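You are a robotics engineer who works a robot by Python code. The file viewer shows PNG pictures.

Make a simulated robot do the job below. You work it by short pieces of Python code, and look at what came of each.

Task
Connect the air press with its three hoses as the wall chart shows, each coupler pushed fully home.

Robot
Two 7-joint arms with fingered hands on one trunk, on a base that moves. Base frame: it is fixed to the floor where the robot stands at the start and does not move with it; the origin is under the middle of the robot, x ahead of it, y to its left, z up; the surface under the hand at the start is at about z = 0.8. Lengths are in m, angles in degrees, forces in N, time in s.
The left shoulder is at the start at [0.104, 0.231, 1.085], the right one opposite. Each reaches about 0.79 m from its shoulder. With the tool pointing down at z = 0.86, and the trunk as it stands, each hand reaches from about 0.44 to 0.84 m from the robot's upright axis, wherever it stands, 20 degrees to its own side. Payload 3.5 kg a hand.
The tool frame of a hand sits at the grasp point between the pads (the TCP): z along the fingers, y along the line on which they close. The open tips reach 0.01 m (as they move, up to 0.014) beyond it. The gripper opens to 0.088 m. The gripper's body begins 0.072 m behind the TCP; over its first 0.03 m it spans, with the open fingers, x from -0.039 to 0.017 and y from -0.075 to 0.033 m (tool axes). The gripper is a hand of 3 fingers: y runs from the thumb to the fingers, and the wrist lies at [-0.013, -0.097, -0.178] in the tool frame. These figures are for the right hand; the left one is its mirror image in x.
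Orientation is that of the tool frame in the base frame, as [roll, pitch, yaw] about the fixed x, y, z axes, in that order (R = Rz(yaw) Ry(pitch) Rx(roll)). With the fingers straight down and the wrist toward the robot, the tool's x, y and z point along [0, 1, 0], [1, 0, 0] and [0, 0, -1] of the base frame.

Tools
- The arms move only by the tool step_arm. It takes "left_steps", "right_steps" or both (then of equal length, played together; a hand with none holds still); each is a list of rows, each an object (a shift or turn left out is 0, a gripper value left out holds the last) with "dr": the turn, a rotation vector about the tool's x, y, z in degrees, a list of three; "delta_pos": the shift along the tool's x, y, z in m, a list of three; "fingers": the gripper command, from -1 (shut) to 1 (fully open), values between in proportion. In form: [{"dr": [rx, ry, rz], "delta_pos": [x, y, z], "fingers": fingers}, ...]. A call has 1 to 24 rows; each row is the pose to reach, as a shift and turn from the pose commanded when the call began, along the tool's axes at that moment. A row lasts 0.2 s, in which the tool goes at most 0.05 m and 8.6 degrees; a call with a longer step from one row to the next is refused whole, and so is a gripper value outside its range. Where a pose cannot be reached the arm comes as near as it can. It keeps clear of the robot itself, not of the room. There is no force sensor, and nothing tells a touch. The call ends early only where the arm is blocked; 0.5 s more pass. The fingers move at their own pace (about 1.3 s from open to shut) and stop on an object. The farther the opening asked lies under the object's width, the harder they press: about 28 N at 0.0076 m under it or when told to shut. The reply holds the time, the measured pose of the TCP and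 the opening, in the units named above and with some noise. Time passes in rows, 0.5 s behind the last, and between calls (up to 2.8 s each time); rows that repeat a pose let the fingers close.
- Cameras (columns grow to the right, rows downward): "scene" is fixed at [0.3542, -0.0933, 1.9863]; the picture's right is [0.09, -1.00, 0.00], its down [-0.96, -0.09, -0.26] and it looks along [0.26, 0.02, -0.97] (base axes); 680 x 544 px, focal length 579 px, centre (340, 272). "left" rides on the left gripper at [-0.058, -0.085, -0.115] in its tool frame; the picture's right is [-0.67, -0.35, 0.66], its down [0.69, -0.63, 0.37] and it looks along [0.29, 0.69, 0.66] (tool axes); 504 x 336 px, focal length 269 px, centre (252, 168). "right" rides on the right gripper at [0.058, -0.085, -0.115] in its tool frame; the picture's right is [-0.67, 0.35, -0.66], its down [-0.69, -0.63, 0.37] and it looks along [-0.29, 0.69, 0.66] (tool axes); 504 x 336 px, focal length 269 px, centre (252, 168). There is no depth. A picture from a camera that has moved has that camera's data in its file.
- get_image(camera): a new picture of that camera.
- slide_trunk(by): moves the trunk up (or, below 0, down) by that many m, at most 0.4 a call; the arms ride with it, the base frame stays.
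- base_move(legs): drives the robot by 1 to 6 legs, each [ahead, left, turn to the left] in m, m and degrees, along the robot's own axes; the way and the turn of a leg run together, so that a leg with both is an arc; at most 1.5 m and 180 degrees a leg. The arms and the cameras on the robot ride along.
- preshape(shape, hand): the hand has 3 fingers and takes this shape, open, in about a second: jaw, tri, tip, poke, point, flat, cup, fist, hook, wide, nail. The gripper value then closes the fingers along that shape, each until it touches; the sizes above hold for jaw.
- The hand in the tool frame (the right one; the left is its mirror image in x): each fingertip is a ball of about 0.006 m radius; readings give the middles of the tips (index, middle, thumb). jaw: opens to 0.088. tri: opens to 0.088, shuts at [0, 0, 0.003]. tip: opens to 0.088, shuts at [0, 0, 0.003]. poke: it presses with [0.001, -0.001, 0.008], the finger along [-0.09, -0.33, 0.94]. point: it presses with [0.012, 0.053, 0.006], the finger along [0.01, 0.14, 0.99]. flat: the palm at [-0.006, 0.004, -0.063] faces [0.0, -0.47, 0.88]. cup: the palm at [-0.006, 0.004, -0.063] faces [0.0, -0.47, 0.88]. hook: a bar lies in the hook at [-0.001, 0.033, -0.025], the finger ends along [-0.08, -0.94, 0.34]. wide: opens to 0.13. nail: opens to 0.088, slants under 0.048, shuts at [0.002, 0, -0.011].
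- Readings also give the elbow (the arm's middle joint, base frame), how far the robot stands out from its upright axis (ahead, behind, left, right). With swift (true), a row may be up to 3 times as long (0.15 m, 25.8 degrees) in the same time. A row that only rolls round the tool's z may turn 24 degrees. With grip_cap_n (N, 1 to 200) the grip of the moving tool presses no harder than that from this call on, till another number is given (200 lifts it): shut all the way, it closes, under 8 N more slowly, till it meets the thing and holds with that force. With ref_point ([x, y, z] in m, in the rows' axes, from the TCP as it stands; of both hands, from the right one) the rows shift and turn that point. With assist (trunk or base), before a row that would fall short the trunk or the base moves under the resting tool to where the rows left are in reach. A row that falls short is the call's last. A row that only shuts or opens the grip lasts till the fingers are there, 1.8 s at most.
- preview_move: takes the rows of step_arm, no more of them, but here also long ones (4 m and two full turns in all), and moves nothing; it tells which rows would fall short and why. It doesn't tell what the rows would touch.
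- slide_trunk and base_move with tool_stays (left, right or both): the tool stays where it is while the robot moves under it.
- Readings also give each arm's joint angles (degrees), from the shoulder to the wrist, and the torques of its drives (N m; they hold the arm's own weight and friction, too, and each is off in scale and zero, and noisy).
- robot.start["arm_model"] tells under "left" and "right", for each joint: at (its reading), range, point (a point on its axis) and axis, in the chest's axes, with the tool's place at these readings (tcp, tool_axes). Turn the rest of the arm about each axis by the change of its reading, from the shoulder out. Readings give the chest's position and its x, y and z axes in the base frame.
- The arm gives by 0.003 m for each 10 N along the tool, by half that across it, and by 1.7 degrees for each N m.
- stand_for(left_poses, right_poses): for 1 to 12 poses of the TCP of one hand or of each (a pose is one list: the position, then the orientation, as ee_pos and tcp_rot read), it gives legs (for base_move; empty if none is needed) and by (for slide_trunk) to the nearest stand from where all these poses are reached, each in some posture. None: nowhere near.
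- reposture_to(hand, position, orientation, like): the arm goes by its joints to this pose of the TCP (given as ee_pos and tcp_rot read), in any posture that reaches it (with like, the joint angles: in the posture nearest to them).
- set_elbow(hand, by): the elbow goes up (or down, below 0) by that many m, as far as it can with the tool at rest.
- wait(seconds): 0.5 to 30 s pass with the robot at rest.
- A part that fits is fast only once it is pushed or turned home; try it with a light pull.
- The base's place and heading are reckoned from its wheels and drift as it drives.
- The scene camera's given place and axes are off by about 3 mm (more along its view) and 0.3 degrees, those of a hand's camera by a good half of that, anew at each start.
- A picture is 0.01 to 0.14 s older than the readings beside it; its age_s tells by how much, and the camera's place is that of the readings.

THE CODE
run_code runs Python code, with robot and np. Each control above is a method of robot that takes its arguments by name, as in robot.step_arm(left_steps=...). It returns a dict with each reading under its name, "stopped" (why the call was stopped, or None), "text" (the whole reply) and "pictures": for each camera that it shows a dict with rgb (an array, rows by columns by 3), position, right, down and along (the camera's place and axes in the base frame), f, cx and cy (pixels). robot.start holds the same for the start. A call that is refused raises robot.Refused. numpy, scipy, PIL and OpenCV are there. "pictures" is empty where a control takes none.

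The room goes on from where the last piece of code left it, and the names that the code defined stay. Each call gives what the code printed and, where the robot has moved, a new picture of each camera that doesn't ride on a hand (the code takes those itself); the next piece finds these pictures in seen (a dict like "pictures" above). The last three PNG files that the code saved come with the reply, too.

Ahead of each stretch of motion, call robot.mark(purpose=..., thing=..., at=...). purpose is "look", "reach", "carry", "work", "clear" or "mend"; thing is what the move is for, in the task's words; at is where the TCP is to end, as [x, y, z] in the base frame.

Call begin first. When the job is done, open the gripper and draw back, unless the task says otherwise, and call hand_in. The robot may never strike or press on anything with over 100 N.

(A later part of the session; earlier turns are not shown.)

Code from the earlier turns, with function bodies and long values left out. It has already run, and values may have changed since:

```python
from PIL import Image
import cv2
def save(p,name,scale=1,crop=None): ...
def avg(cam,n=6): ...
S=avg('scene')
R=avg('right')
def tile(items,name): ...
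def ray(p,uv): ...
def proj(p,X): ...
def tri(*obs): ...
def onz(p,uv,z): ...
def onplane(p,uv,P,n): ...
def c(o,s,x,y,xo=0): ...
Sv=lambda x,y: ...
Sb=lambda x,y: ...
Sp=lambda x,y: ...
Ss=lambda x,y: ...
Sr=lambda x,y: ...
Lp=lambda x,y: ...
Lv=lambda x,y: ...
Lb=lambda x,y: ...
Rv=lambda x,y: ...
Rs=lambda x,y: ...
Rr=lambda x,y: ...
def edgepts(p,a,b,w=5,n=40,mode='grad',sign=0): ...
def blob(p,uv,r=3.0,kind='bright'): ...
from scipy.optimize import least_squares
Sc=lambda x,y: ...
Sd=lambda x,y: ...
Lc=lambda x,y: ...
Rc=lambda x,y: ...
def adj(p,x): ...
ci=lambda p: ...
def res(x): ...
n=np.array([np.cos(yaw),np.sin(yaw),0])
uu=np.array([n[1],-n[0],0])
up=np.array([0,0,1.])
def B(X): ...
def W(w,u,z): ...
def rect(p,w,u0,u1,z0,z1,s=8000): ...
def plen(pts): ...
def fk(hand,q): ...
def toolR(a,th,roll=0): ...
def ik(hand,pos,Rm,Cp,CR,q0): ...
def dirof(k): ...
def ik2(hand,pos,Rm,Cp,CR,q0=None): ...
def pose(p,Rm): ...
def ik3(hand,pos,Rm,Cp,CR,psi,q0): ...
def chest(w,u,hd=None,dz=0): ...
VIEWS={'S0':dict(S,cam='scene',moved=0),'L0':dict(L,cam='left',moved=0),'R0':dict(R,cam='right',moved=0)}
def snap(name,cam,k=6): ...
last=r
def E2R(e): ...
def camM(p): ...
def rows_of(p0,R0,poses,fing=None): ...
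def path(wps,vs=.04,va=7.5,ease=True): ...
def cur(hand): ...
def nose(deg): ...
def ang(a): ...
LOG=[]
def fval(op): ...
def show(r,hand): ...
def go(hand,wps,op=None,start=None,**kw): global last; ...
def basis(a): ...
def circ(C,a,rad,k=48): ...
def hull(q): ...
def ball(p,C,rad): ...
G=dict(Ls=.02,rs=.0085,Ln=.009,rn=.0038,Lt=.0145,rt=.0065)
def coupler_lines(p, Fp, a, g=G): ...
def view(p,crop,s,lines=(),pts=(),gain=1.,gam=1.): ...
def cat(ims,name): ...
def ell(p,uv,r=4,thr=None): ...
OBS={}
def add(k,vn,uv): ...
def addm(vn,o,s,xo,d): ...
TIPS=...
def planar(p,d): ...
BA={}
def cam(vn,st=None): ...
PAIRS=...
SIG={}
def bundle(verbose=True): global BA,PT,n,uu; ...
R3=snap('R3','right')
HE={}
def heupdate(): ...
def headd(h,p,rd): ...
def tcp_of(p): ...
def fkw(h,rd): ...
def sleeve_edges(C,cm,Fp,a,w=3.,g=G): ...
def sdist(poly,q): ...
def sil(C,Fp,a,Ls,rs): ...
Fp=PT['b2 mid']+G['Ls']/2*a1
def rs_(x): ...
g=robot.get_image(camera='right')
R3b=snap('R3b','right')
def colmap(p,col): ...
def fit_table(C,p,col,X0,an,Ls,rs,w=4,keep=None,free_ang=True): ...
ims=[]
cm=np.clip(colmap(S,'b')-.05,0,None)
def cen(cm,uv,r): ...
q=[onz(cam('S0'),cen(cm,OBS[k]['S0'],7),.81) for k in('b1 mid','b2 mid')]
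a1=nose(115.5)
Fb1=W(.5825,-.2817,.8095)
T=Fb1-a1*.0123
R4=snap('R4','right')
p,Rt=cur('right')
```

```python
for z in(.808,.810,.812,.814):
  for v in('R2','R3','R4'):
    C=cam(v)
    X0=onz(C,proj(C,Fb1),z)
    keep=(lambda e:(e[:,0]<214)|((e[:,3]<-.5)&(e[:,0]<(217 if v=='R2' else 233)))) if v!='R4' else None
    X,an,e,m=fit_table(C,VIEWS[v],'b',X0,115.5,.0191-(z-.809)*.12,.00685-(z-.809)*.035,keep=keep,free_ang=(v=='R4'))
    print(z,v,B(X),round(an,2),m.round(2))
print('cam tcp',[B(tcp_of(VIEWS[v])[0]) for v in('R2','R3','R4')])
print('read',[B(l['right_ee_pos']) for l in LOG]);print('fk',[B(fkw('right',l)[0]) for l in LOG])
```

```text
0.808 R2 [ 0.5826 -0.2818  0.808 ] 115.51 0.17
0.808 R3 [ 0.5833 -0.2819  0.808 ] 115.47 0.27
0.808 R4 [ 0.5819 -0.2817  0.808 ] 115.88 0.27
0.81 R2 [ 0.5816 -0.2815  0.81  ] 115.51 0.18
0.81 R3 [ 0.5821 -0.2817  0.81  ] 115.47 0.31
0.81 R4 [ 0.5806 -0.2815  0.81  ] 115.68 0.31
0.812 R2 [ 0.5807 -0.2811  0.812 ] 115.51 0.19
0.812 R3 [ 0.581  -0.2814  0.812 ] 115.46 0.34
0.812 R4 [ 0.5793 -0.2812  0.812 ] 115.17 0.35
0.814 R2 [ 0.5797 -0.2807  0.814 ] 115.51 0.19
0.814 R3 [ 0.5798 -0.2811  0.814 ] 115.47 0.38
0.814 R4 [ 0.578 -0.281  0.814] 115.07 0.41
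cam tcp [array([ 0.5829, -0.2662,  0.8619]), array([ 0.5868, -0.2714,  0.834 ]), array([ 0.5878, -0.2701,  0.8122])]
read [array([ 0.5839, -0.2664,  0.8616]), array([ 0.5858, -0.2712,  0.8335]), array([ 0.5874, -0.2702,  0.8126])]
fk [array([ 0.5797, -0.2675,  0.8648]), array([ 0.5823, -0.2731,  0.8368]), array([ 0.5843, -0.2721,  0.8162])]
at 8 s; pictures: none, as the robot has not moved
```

```python
def warp_to(src,dst,Pp,nn):
    H,Wd=dst['rgb'].shape[:2];yy,xx=np.mgrid[0:H,0:Wd]
    d=dst['along']+((xx+.5-dst['cx'])/dst['f'])[...,None]*dst['right']+((yy+.5-dst['cy'])/dst['f'])[...,None]*dst['down']
    X=dst['position']+d*(((Pp-dst['position'])@nn)/(d@nn))[...,None];q=proj(src,X)-.5
    return cv2.remap(src['rgb'],q[...,0].astype('f4'),q[...,1].astype('f4'),cv2.INTER_CUBIC)
for v in('R3','R4'):
    C=cam(v);X0=onz(C,proj(C,W(.5465,-.2641,.8095)),.8095)
    X,an,e,m=fit_table(C,VIEWS[v],'b',X0,115.5,.0191,.00685,keep=lambda e:e[:,1]<333);print(v,B(X),an,m)
ims=[]
for v in('R2','R3','R4'):
    C=cam(v);row=[]
    for k in('press base FR','press base FL','press base BR'):
        q=proj(C,PT[k]);row.append(np.array(view(C,(int(q[0])-12,int(q[1])-12,int(q[0])+12,int(q[1])+12),14,pts=[q],gain=2.5)))
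    ims.append(np.hstack(row))
Image.fromarray(np.vstack(ims)).save('a.png')
```

```text
R3 [ 0.5466 -0.2642  0.8095] 115.59258469859797 0.22016409118458152
R4 [ 0.5456 -0.2644  0.8095] 115.77254284494819 0.32022454906820325
at 8 s; pictures: a.png
```

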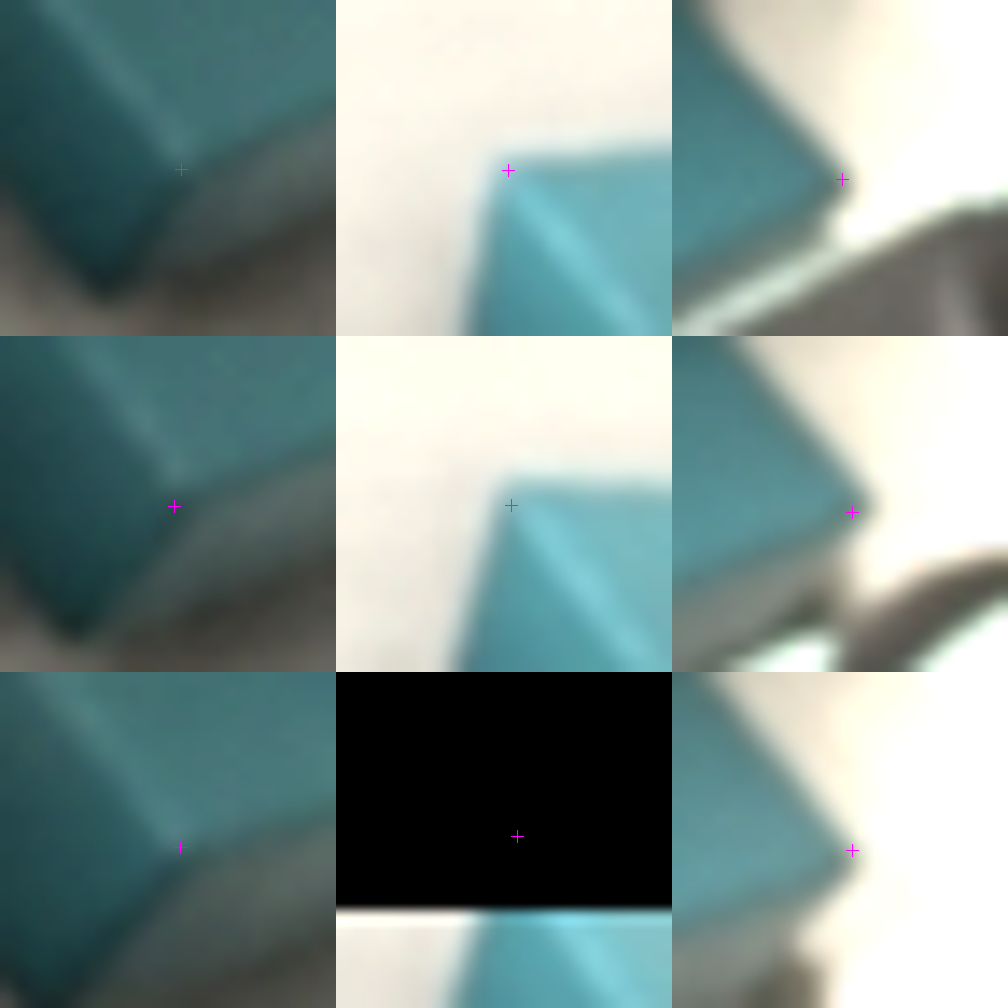

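```python
def step(hand,rows,**kw):
    global last
    last=robot.step_arm(**{hand+'_steps':rows},**kw);LOG.append(last);show(last,hand);return last
r=step('right',[{'fingers':-1}])
R5=snap('R5','right');headd('right',R5,last)
p,Rt=cur('right')
view(R5,(170,160,300,290),8,[ball(cam('R5'),p+Rt@np.array(t),.006) for t in last['right_fingertips']],gain=1.8).save('a.png')
```

```text
t 9.3 stopped None right B [ 0.5875 -0.2701  0.8138] rot [-179.9, -12.1, 100.0] open 0.009 
 tips [[0.0044, 0.0067, 0.003], [-0.0092, 0.0079, 0.0033], [0.0011, -0.0115, 0.0021]] 
 q [88.0, 19.7, -73.8, 97.9, 65.1, -81.8, 103.9] elbow [0.521 0.104 0.991] tq [7.38, 2.82, 4.55, 1.45, 0.08, -0.07, 0.01] chest [0.1903, 0.067, 1.0685]
at 9 s; pictures: scene, a.png
```

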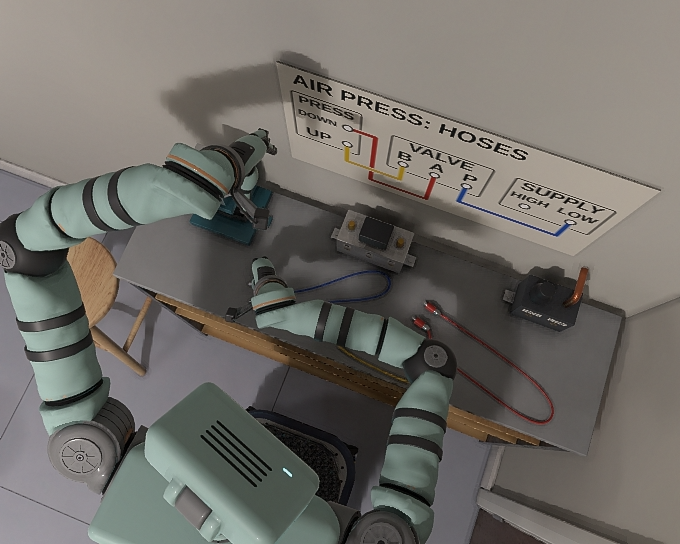

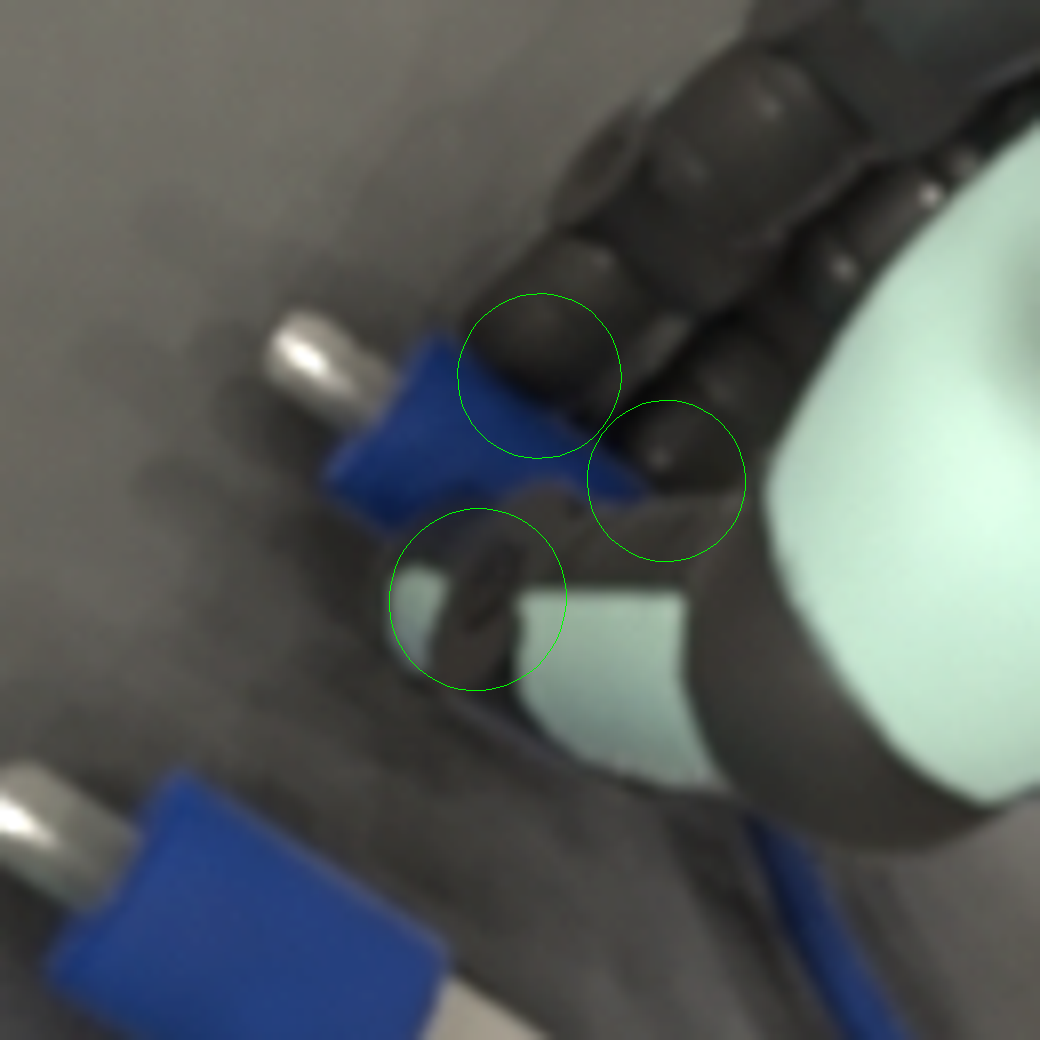

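```python
robot.mark(purpose='mend',thing='blue hose coupler',at=[float(v) for v in cur('right')[0]-up*.0025])
p,Rt=cur('right')
rw=rows_of(p,Rt,[(p-up*.0025,toolR(a1,10))])[0]
r=step('right',[{'fingers':fval(.019)},dict(rw),dict(rw),dict(rw,fingers=-1)])
R6=snap('R6','right');headd('right',R6,last)
p,Rt=cur('right');print(B(tcp_of(R6)[0]))
cat([view(R5,(170,160,300,290),6,gain=1.8),view(R6,(170,160,300,290),6,gain=1.8)],'a.png')
```

```text
t 11.9 stopped None right B [ 0.5877 -0.2707  0.8121] rot [-179.9, -9.8, 100.0] open 0.0078 
 tips [[0.0055, 0.0095, 0.0033], [-0.0095, 0.0102, 0.0026], [0.0, -0.0104, 0.0026]] 
 q [88.9, 18.7, -74.7, 97.2, 65.5, -83.7, 104.3] elbow [0.519 0.095 0.995] tq [6.87, 2.37, 4.47, 1.73, 0.11, -0.03, 0.02] chest [0.1902, 0.0671, 1.0685]
[ 0.5875 -0.2711  0.8116]
at 12 s; pictures: scene, a.png
```

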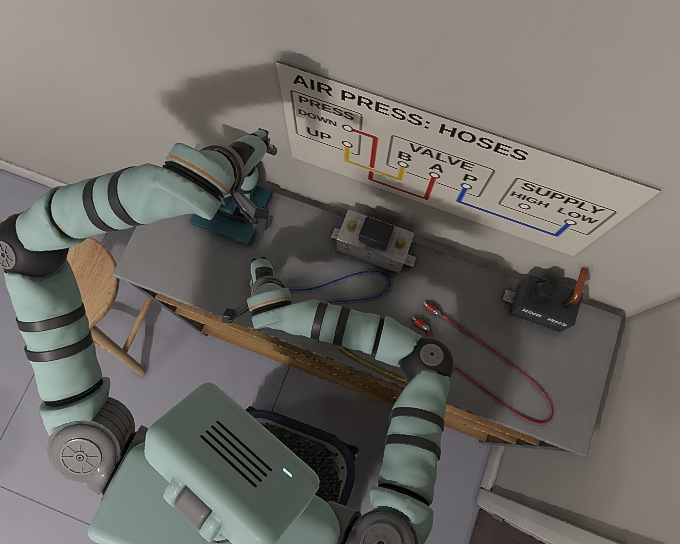

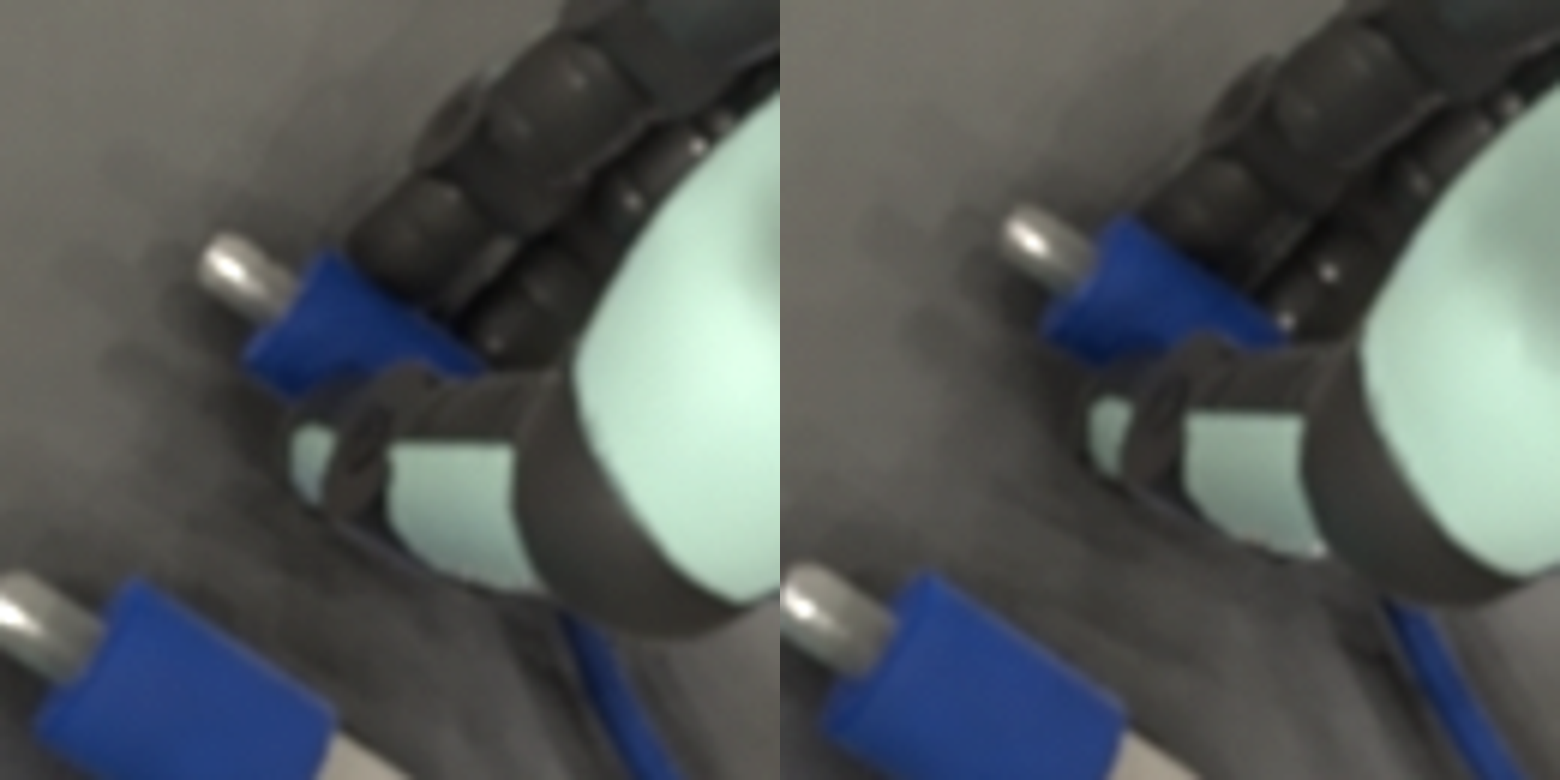

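```python
def camat(h,p,Rm):
    t,M=HE[h];MM=Rm@M;return adj(dict(position=p+Rm@t,right=MM[:,0],down=MM[:,1],along=MM[:,2],f=R['f'],cx=252.,cy=168.),BA[h])
LOWp=W(.712,.271,.838)
cand=[(W(.62,-.12,.90),toolR(nose(92),12)),(W(.625,.05,.90),toolR(nose(72),14,10)),(W(.62,.17,.885),toolR(nose(45),18,20)),(W(.615,.235,.87),toolR(nose(22),20,25)),(W(.63,.265,.85),toolR(nose(5),18,30)),(W(.675,.271,.84),toolR(nose(0),10,35)),(W(.70,.271,.84),toolR(nose(0),10,35))]
for p_,R_ in cand:
    C=camat('right',p_,R_);print(B(C['position']),proj(C,LOWp).round(),proj(C,PT['portP']).round())
p,Rt=cur('right')
print(robot.preview_move(right_steps=rows_of(p,Rt,[(p+up*.05,Rt)]+cand))['text'])
robot.mark(purpose='carry',thing='blue hose coupler to SUPPLY LOW',at=[float(v) for v in W(.70,.271,.84)])
r=go('right',[(p+up*.035,Rt),(W(.605,-.21,.885),toolR(nose(104),11)),cand[0]],vs=.03)
R7=snap('R7','right');headd('right',R7,last);L7=snap('L7','left')
save(R7,'r.png',3);save(L7,'l.png',2)
```

```text
[ 0.5321 -0.1506  1.0256] [517. 381.] [324. 227.]
[0.5737 0.0026 1.0399] [409. 213.] [152. 112.]
[0.6078 0.1291 1.0354] [306. 104.] [-143.  149.]
[0.6206 0.2068 1.0237] [193.  89.] [-424.  431.]
[0.6493 0.2524 1.0046] [137. 129.] [-491.  796.]
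[0.713  0.2713 0.9917] [189. 179.] [-324.  826.]
[0.738  0.2713 0.9917] [224. 205.] [-250.  840.]
every row is in reach
right fingertips at the last pose, as now bent (base frame): [[0.606, -0.455, 0.83], [0.593, -0.451, 0.827], [0.606, -0.439, 0.841]]
t 14.4 stopped None right B [ 0.6199 -0.1188  0.8985] rot [-179.9, -12.3, 77.0] open 0.0 
 tips [[0.0047, -0.0017, 0.002], [-0.006, 0.0042, 0.0029], [-0.001, 0.0028, 0.0009]] 
 q [92.0, 45.2, -68.0, 119.3, 81.3, -100.0, 127.7] elbow [0.511 0.222 1.062] tq [8.15, 3.41, 5.42, 0.12, -0.14, -0.15, 0.02] chest [0.1903, 0.0666, 1.0685]
at 14 s; pictures: scene, r.png, l.png
```

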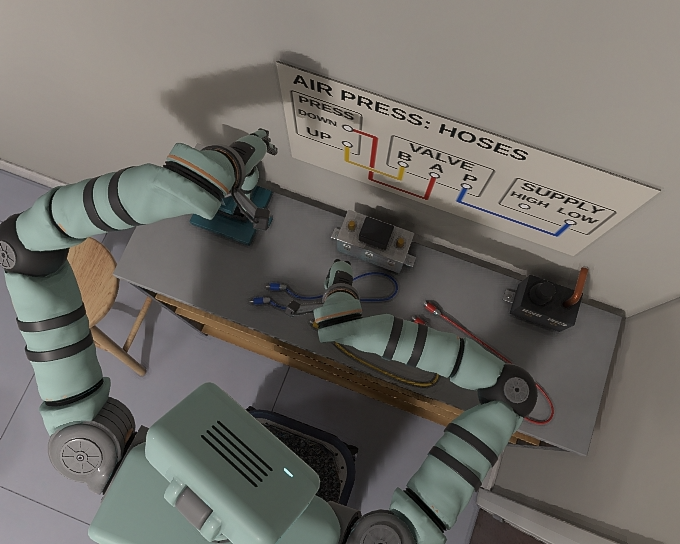

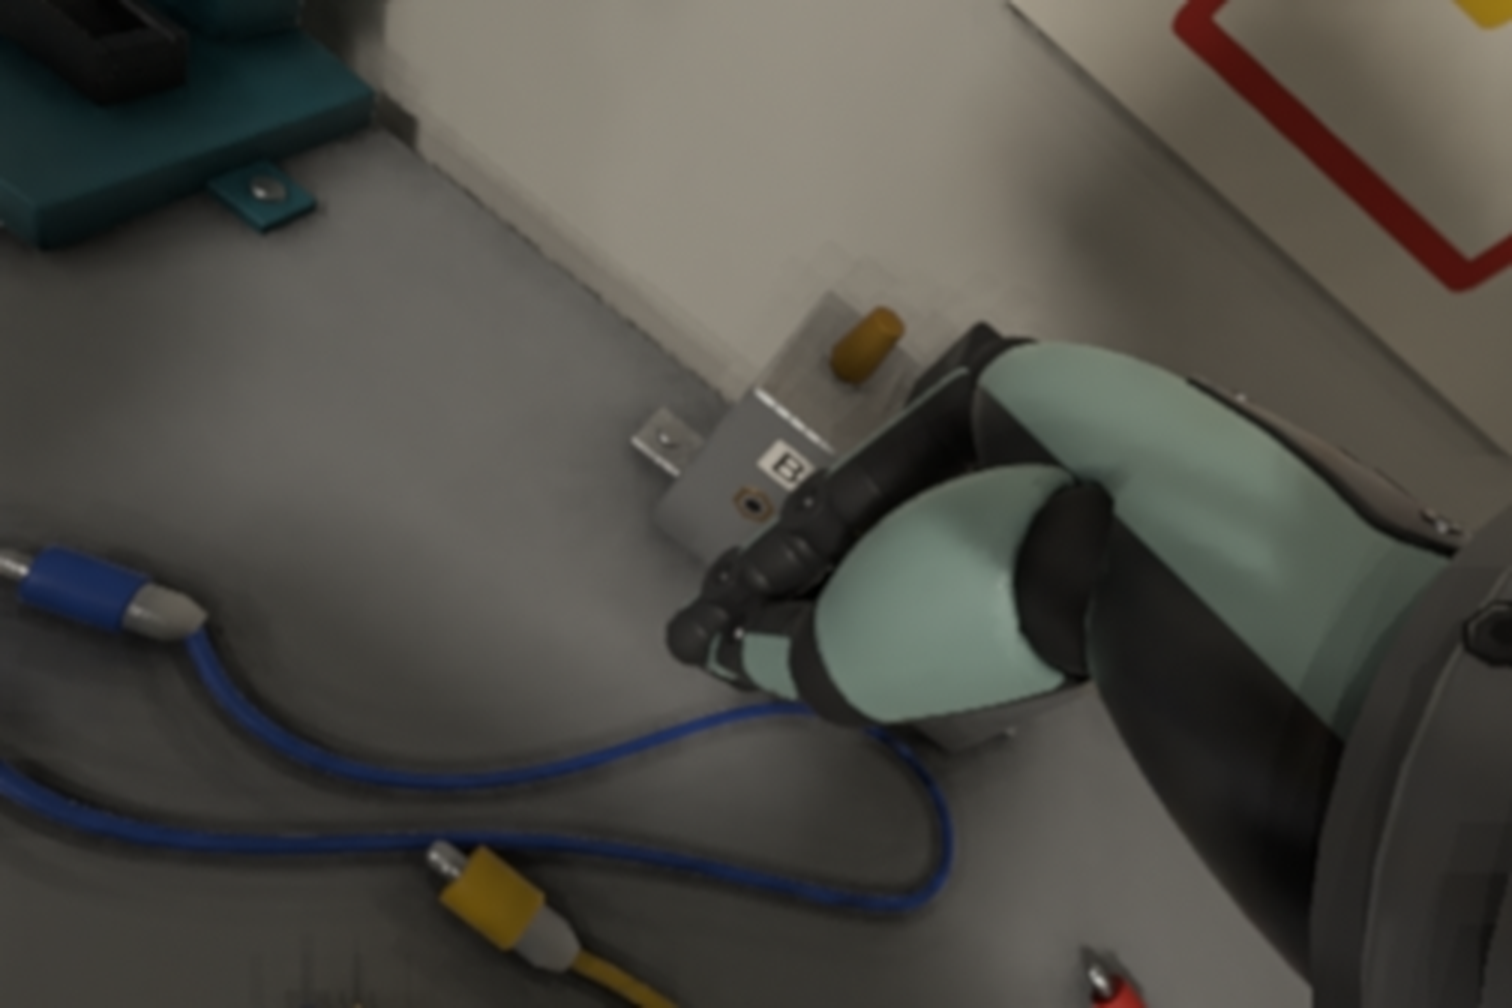

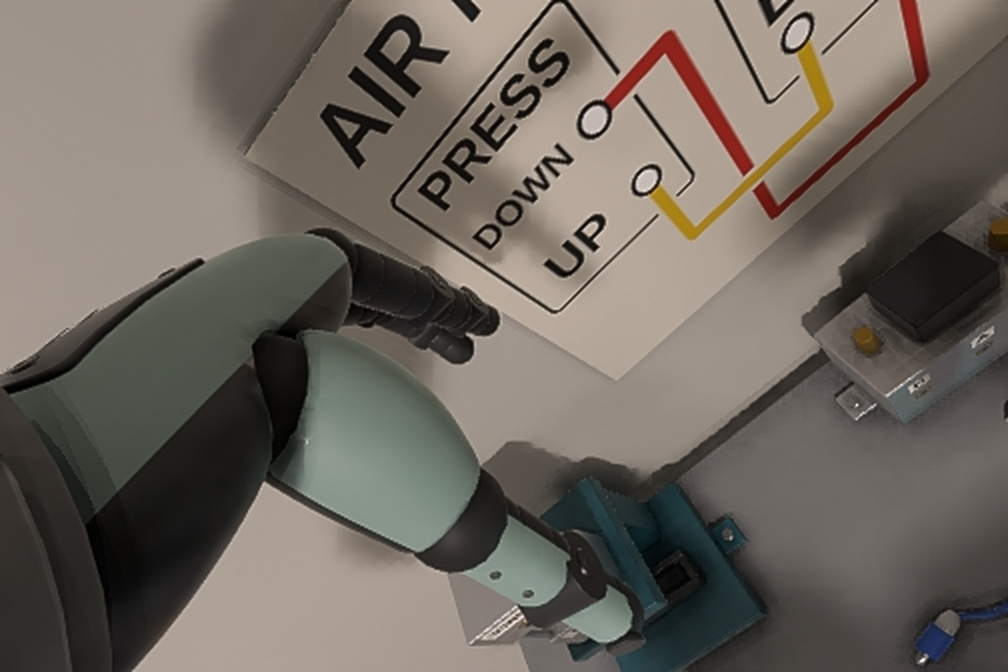

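```python
R7=snap('R7','right',12)
cat([view(R7,(0,0,135,95),8,gain=2)],'a.png')
cat([view(R7,(195,85,325,205),8,gain=1.8)],'b.png')
cat([view(R7,(0,165,85,230),8,gain=2),view(R7,(130,265,215,336),8,gain=2)],'c.png')
```

```text
at 14 s; pictures: a.png, b.png, c.png
```

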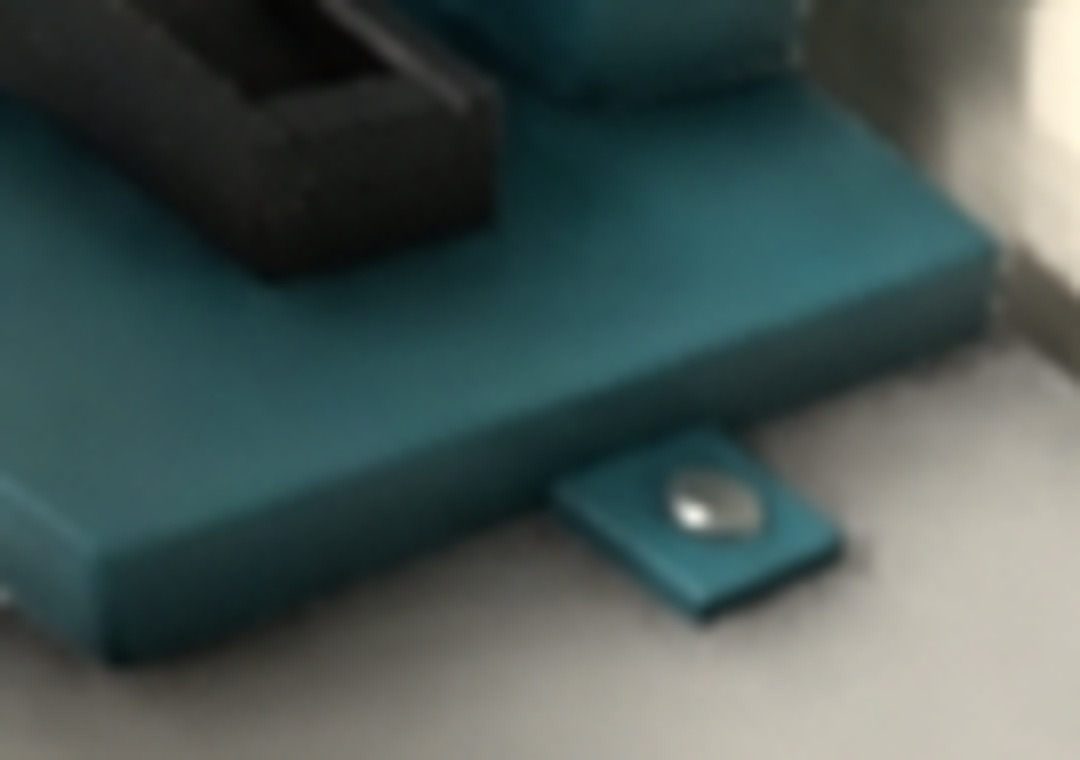

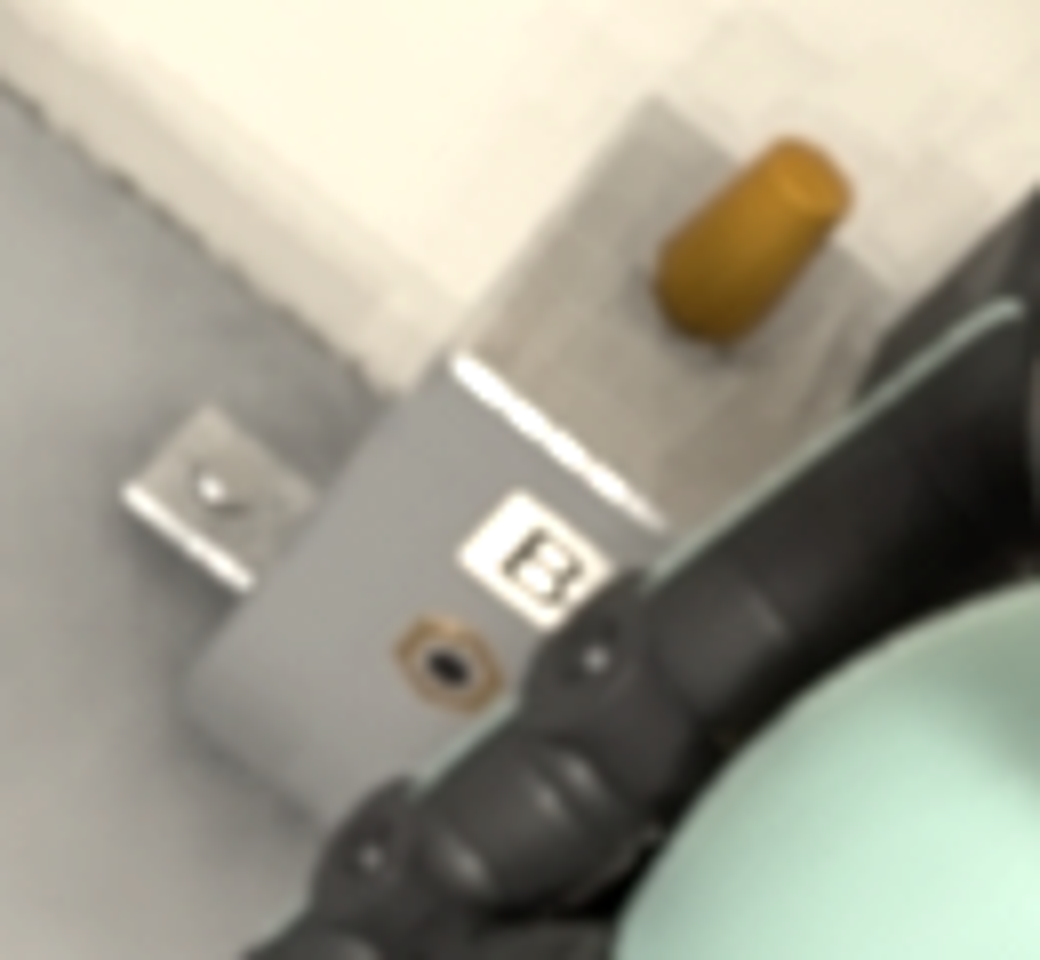

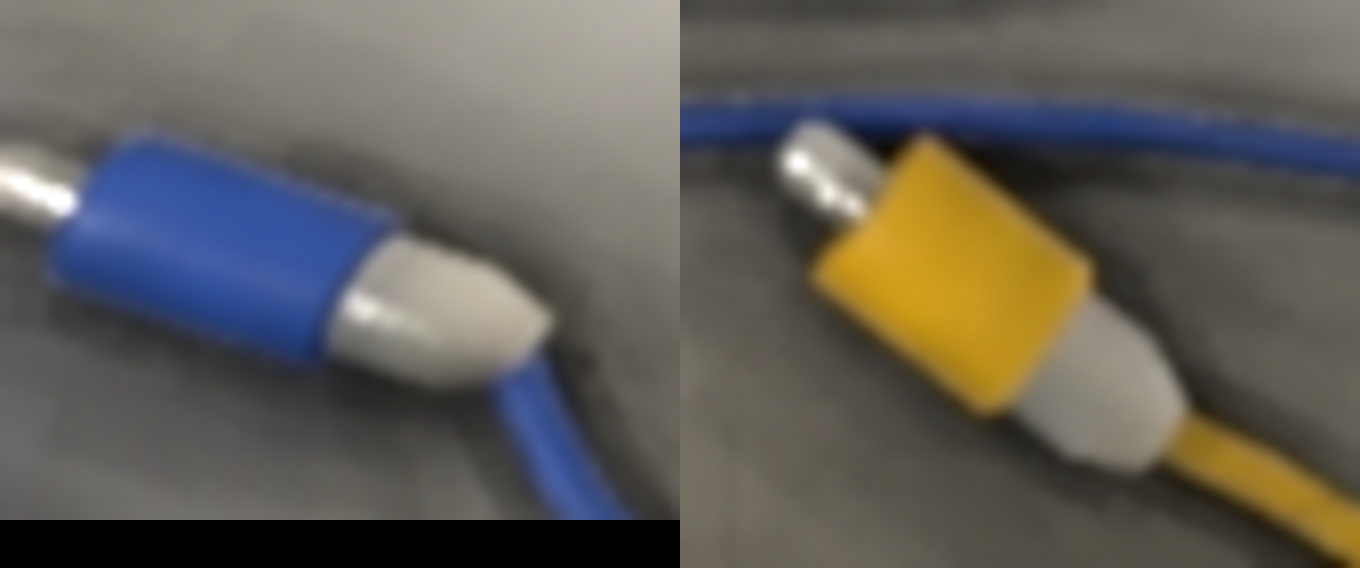

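```python
S7=snap('S7','scene',10)
addm('R7',(0,0),8,0,{'press base FR':(100,558),'press base BR':(997,245),'press bolt':(713,502)})
addm('R7',(195,85),8,0,{'valve TFL':(452,357),'valve TBL':(652,92),'valve BFL':(180,700),'knobL':(806,178),'portB':(448,666)})
def obs_sleeve(vn,col,mid,an,z=.808,keep=None,w=4,Ls=.0195,rs=.007,free=True,uv=None):
    C=cam(vn);X0=onz(C,proj(C,mid) if uv is None else uv,z)+nose(an)*Ls/2
    X,an,e,m=fit_table(C,VIEWS[vn],col,X0,an,Ls,rs,w=w,keep=keep,free_ang=free)
    M=X-nose(an)*Ls/2;print(vn,'mid',B(M),'ang',round(an,1),'res',round(m,2),len(e))
    return proj(C,M),X,an
q,Xb,anb=obs_sleeve('R7','b',None,112,uv=(28,196));add('b1n mid','R7',q)
q,_,_=obs_sleeve('L7','b',None,anb,uv=(468.5,320),w=3);add('b1n mid','L7',q)
add('b1n mid','S0',cen(np.clip(colmap(S7,'b')-.05,0,None),(275,287),6));print(OBS['b1n mid'],B(onz(cam('S0'),OBS['b1n mid']['S0'],.808)))
q,_,_=obs_sleeve('R7','y',None,84,uv=(164,299.5));add('y1 mid','R7',q)
for v in('R2','R3','R4'):
    q,_,_=obs_sleeve(v,'b',PT['b2 mid'],115.5,keep=lambda e:e[:,1]<333);add('b2 mid',v,q)
for k in('b1 mid','b2 mid'): add(k,'S0',cen(np.clip(colmap(S,'b')-.05,0,None),OBS[k]['S0'],7))
import inspect
PVS=[.0007,.08]
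src='''
def bundle(verbose=True):
    global BA,PT,n,uu,SD
    ks=[k for k in OBS if len(OBS[k])>=2 or k[:2]=='ch' ];vs=sorted({v for k in ks for v in OBS[k] if VIEWS[v]['cam']!='scene'})
    def unpack(x):
        st={'scene':x[0:6],'left':x[6:12],'right':x[12:18],'drift':x[18:21],'zc':x[21],'wch':x[22],'yaw':x[23],'pv':dict(zip(vs,x[24:24+6*len(vs)].reshape(-1,6)))}
        return st,dict(zip(ks,x[24+6*len(vs):].reshape(-1,3)))
    ol=[(ks.index(k),v,uv,SIG.get((k,v),.2 if k in('ch A','ch B','ch P','ch DN','ch UP','ch HI') else (.8 if 'BF' in k or k=='ch corner' else (.3 if k.startswith('port') or k in('pressUP','pressDN') or k.endswith('mid') else .5)))) for k in ks for v,uv in OBS[k].items()]
    byv={v:(np.array([o[0] for o in ol if o[1]==v]),np.array([o[2] for o in ol if o[1]==v]),np.array([o[3] for o in ol if o[1]==v])) for v in vs+['S0']}
    cache={}
    def camc(v,st,nopv=False):
        p=VIEWS[v];key=(v,nopv,st[p['cam']].tobytes(),st['drift'].tobytes(),st['pv'][v].tobytes() if v in st['pv'] else 0)
        if key not in cache: cache[key]=cam(dict(p),st) if nopv else cam(v,st)
        return cache[key]
    im=[i for i,k in enumerate(ks) if k.endswith(' mid')];ic=[i for i,k in enumerate(ks) if k.startswith('ch')]
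    def res(x):
        st,X=unpack(x);nn=np.array([np.cos(st['yaw']),np.sin(st['yaw']),0]);XA=x[24+6*len(vs):].reshape(-1,3)
        r=[x[0:3]/[.003,.003,.006],x[3:6]/np.radians(.3),x[18:21]/[.01,.01,.02]]
        for i in (1,2): r+=[x[6*i:6*i+3]/.002,x[6*i+3:6*i+6]/np.radians(.25)]
        r.append(x[24:24+6*len(vs)].reshape(-1,6)/([PVS[0]]*3+[np.radians(PVS[1])]*3))
        for v,(ii,uv,sg) in byv.items(): r.append((proj(camc(v,st),XA[ii])-uv)/sg[:,None])
        r.append((XA[im,2]-st['zc'])/.0003);r.append((XA[ic]@nn-st['wch'])/.0003)
        for v,T,uv in TIPS: r.append((proj(camc(v,st,True),T)-uv)/1.5)
        for a,b,m,s in PAIRS:
            if a in X and b in X:
                d=X[a]-X[b];r.append(np.atleast_1d({'xy':d[:2],'z':d[2],'w':d@nn}[m])/s)
        return np.concatenate([np.ravel(a) for a in r])
    st0=BA
    def init(k):
        if k in PT: return PT[k]
        if len(OBS[k])>=2: return tri(*[(cam(v,st0),uv) for v,uv in OBS[k].items()])[0]
        v,uv=list(OBS[k].items())[0];return onplane(cam(v,st0),uv,W(.807,0,0),n)
    x0=np.r_[st0['scene'],st0['left'],st0['right'],st0['drift'],st0['zc'],st0['wch'],st0['yaw'],np.concatenate([st0['pv'].get(v,np.zeros(6)) for v in vs]),np.concatenate([init(k) for k in ks])]
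    s=least_squares(res,x0,loss='soft_l1',x_scale=.001,max_nfev=25)
    BA,PT=unpack(s.x);n=np.array([np.cos(BA['yaw']),np.sin(BA['yaw']),0]);uu=np.array([n[1],-n[0],0])
    cov=np.linalg.inv(s.jac.T@s.jac);sd=SD=unpack(np.sqrt(np.diag(cov)))
    print('rms',np.sqrt((s.fun**2).mean()).round(3),'yaw',np.degrees(BA['yaw']).round(2),'zc',BA['zc'].round(4),'+-',sd[0]['zc'].round(4),'drift',BA['drift'])
    for k in('scene','left','right'):print(k,(BA[k][:3]*1000).round(2),np.degrees(BA[k][3:]).round(2),'sd',(sd[0][k][:3]*1000).round(2))
    print({v:(BA['pv'][v][:3]*1000).round(1).tolist() for v in vs})
    for k in ks:
        e={v:(proj(cam(v),PT[k])-uv).round(1).tolist() for v,uv in OBS[k].items()}
        if k.startswith('port') or k in('pressUP','pressDN') or (verbose and (k.endswith('mid') or np.abs(list(e.values())).max()>.9)): print(k,B(PT[k]),(sd[1][k]*1000).round(1),e)
'''
exec(src);bundle();print(B(PT['valve BFL']),B(PT['press base FR']),B(PT['press bolt']))
```

```text
R7 mid [ 0.5904 -0.2348  0.808 ] ang 109.0 res 0.35 103
L7 mid [ 0.5901 -0.2353  0.808 ] ang 106.8 res 0.22 58
{'R7': array([ 29.5132, 196.4692]), 'L7': array([466.9374, 320.9547]), 'S0': array([274.7735, 286.7054])} [ 0.5907 -0.2362  0.808 ]
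R7 mid [ 0.5858 -0.1178  0.808 ] ang 86.2 res 0.21 100
R2 mid [ 0.5506 -0.2556  0.808 ] ang 115.9 res 0.21 114
R3 mid [ 0.5513 -0.2556  0.808 ] ang 115.3 res 0.34 132
R4 mid [ 0.5504 -0.2558  0.808 ] ang 115.6 res 0.46 148
rms 0.632 yaw -15.43 zc 0.8085 +- 0.0022 drift [0.0022 0.0059 0.006 ]
scene [ 1.74 -0.54 -4.67] [0.36 0.15 0.01] sd [1.96 2.06 1.82]
left [1.01 0.21 0.18] [-0.03  0.09 -0.05] sd [1.19 1.23 1.35]
right [ 0.76  0.85 -0.77] [0.02 0.05 0.27] sd [0.67 0.79 1.52]
{'L0': [-0.1, 0.0, -0.3], 'L1': [0.3, 0.1, 0.2], 'L7': [-0.1, -0.1, 0.1], 'R0': [0.1, -0.2, 0.0], 'R1': [-0.2, 0.1, -0.1], 'R2': [-0.1, 0.0, 0.2], 'R3': [-0.5, 0.2, -0.2], 'R4': [0.2, 0.1, 0.0], 'R7': [0.3, -0.4, -0.0]}
valve TBL [ 0.7817 -0.1436  0.8772] [1.7 1.1 1.7] {'S0': [-0.2, 0.0], 'L0': [1.1, 0.1], 'R0': [0.4, -0.6], 'L1': [-0.3, -0.2], 'R1': [-0.0, 0.3], 'R7': [-0.3, 0.1]}
valve BFL [ 0.7139 -0.1428  0.8032] [1.6 1.1 2.4] {'S0': [-0.1, 0.1], 'L0': [-1.0, -0.2], 'R0': [-0.4, 1.3], 'L1': [-1.0, -0.2], 'R7': [-0.1, -0.1]}
portB [ 0.7135 -0.1203  0.8399] [1.5 1.  1.8] {'S0': [0.1, -0.2], 'L0': [-0.0, -0.1], 'R0': [-0.1, 0.2], 'L1': [-0.1, -0.1], 'R7': [-0.0, 0.0]}
portA [ 0.7136 -0.0724  0.8399] [1.5 1.  1.8] {'S0': [-0.1, -0.0], 'L0': [-0.0, 0.1], 'R0': [0.1, 0.3], 'L1': [-0.1, -0.0]}
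portP [ 0.7137 -0.0248  0.8398] [1.5 1.1 1.8] {'S0': [-0.4, -0.2], 'L0': [0.5, -0.2], 'R0': [-0.2, 0.2], 'R1': [-0.2, -0.2]}
pressUP [ 0.6879 -0.3971  0.9363] [2.  1.2 2.9] {'S0': [1.1, 0.2], 'L0': [-0.4, 0.1]}
pressDN [ 0.6879 -0.397   1.0187] [2.  1.2 2.3] {'S0': [0.2, -0.2], 'L0': [-0.1, 0.3]}
press top FR [ 0.685  -0.3676  1.051 ] [2.  1.5 2.3] {'S0': [-1.3, -0.0], 'L0': [0.5, -0.3]}
press plate FR [ 0.6749 -0.3497  0.9301] [1.7 0.9 1.5] {'S0': [-2.0, -0.3], 'L0': [-0.6, -0.4], 'L1': [2.3, 0.1], 'R2': [0.1, 0.1]}
press base BR [ 0.7852 -0.324   0.8163] [1.9 1.1 1.8] {'L1': [0.2, -0.1], 'R2': [-0.2, -0.1], 'L0': [1.0, -0.5], 'S0': [-0.8, 0.2], 'R7': [0.2, -0.4]}
press plate BR [ 0.784  -0.3515  0.9297] [1.8 1.  1.6] {'L1': [-0.2, 0.3], 'R2': [0.2, 0.3], 'L0': [-0.0, -0.3], 'S0': [-1.5, 0.0]}
portLOW [0.7116 0.2704 0.8432] [2.1 2.4 5.5] {'R1': [0.8, 0.3], 'S0': [-0.3, -0.1], 'R0': [-0.2, -0.1]}
portHIGH [0.7116 0.3227 0.8432] [2.1 2.7 5.5] {'R1': [0.0, -0.1], 'S0': [0.0, 0.1]}
b1 mid [ 0.5858 -0.2736  0.8085] [1.5 0.9 2.2] {'S0': [-0.0, -0.0], 'L0': [0.0, -0.0]}
b2 mid [ 0.5502 -0.2559  0.8086] [1.3 0.8 2.2] {'S0': [0.1, -0.1], 'L0': [-0.1, -0.0], 'R2': [-0.0, 0.0], 'R3': [-0.0, 0.0], 'R4': [0.0, 0.0]}
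y1 mid [ 0.5862 -0.1182  0.8086] [1.3 0.9 2.2] {'S0': [0.1, 0.1], 'L0': [0.0, -0.0], 'R7': [-0.0, -0.0]}
r1 mid [0.6646 0.0842 0.8085] [1.6 1.2 2.2] {'S0': [0.1, 0.0], 'R0': [0.1, 0.1], 'R1': [-0.1, -0.1]}
r2 mid [0.6269 0.0722 0.8085] [1.5 1.2 2.2] {'S0': [-0.1, -0.2], 'R0': [0.1, 0.0], 'R1': [-0.1, 0.1]}
b1n mid [ 0.591  -0.2352  0.8085] [1.4 0.9 2.2] {'R7': [-0.1, -0.0], 'L7': [-0.0, -0.0], 'S0': [0.4, 0.1]}
[ 0.7139 -0.1428  0.8032] [ 0.6575 -0.3232  0.8164] [ 0.7212 -0.3106  0.8074]
at 14 s; pictures: none, as the robot has not moved
```

```python
a1=nose(108.5);M1=PT['b1n mid'].copy();T=M1-a1*.0038;T[2]=.812
robot.mark(purpose='mend',thing='blue hose coupler',at=[float(v) for v in T])
r=go('right',[(T+up*.045+uu*.015,toolR(nose(106),7)),(T+up*.02,toolR(a1,6)),(T,toolR(a1,6))],op=.025,vs=.03)
R8=snap('R8','right');headd('right',R8,last);print('target',B(T),'cam',B(tcp_of(R8)[0]))
p,Rt=cur('right')
view(R8,(170,160,300,290),8,coupler_lines(cam('R8'),M1+a1*.0096,a1)+[ball(cam('R8'),p+Rt@np.array(t),.006) for t in last['right_fingertips']],gain=1.8).save('a.png')
```

```text
t 16.3 stopped None right B [ 0.5917 -0.2325  0.8109] rot [180.0, -5.5, 92.9] open 0.0245 
 tips [[0.0048, 0.0172, 0.004], [-0.0092, 0.0185, 0.0034], [0.0004, -0.0185, 0.0018]] 
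 q [89.8, 22.1, -76.4, 102.3, 68.3, -93.8, 114.9] elbow [0.521 0.112 1.008] tq [7.65, 3.29, 5.69, 1.73, -0.22, 0.02, 0.03] chest [0.1904, 0.067, 1.0685]
target [ 0.5922 -0.2316  0.812 ] cam [ 0.5927 -0.2323  0.8119]
at 16 s; pictures: scene, a.png
```

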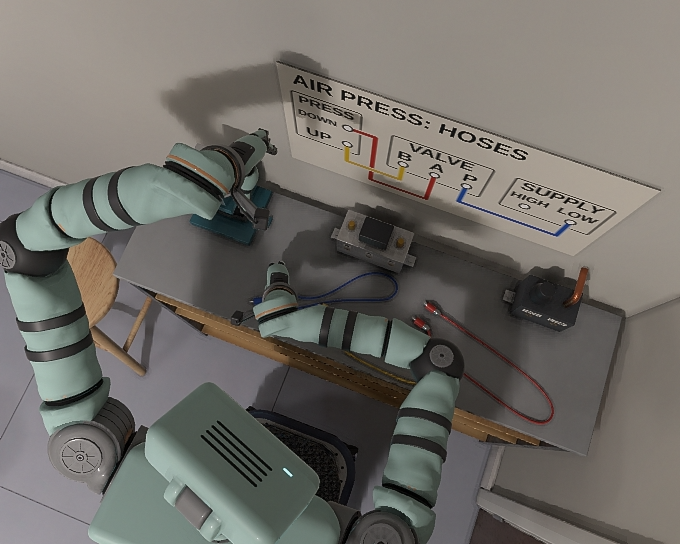

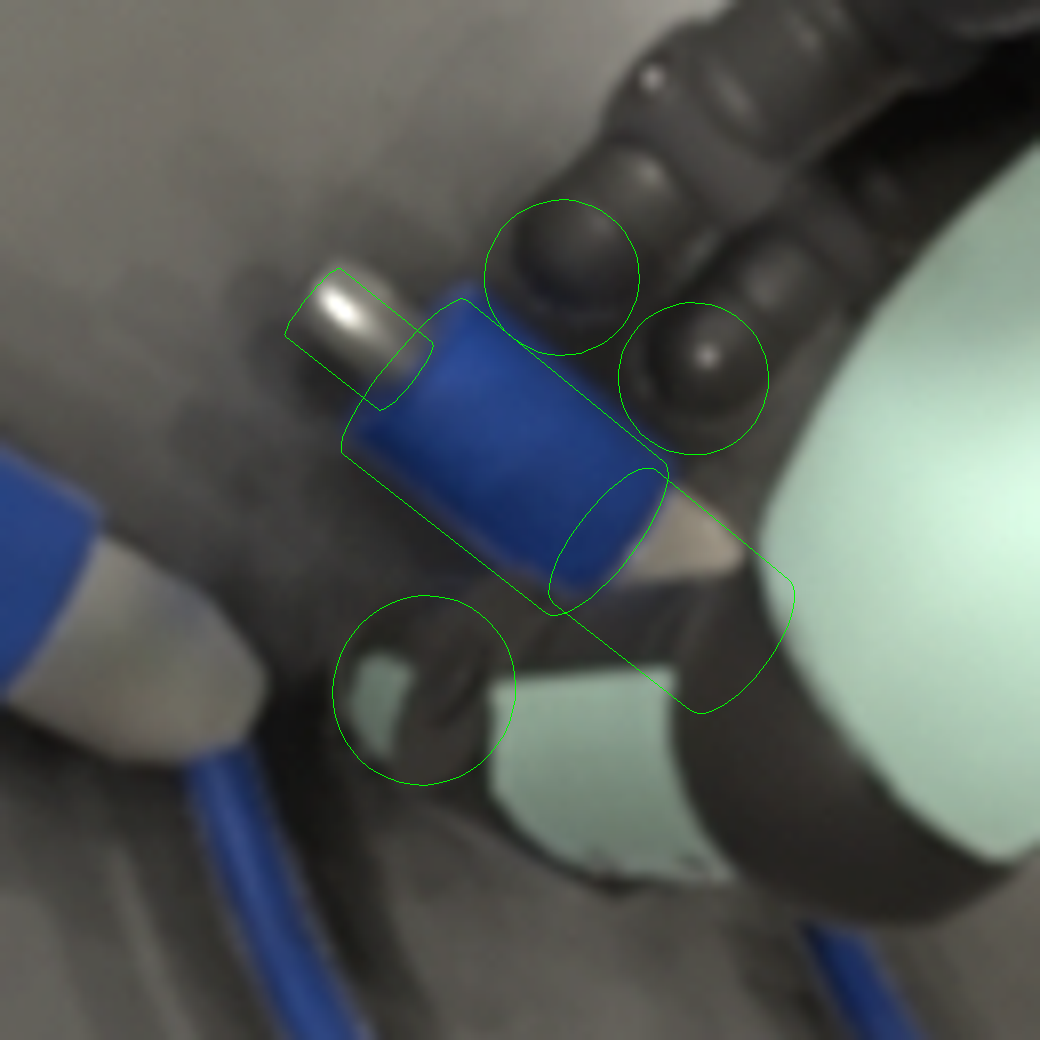

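```python
p,Rt=cur('right')
r=step('right',rows_of(p,Rt,[(p-up*.003,Rt),(p-up*.005,Rt)]))
R9=snap('R9','right');headd('right',R9,last);print('cam',B(tcp_of(R9)[0]))
for v in('R8','R9'): q,X,an=obs_sleeve(v,'b',M1,108.5,z=.8085);print(q)
cat([view(R8,(170,160,300,290),6,gain=1.8),view(R9,(170,160,300,290),6,gain=1.8)],'a.png')
```

```text
t 16.9 stopped None right B [ 0.5928 -0.2319  0.8093] rot [179.8, -5.6, 92.8] open 0.0251 
 tips [[0.0048, 0.0172, 0.004], [-0.0087, 0.0183, 0.0021], [0.0004, -0.0185, 0.0018]] 
 q [89.5, 22.1, -76.5, 102.1, 67.6, -93.4, 114.6] elbow [0.519 0.114 1.004] tq [5.4, 3.42, 2.73, 1.1, 0.57, -0.11, -0.04] chest [0.1902, 0.0661, 1.0692]
cam [ 0.5912 -0.2311  0.8092]
R8 mid [ 0.5919 -0.2357  0.8085] ang 105.4 res 0.36 119
[233.8138 215.6198]
R9 mid [ 0.5883 -0.2346  0.8085] ang 105.1 res 0.43 115
[234.155  215.6104]
at 17 s; pictures: scene, a.png
```

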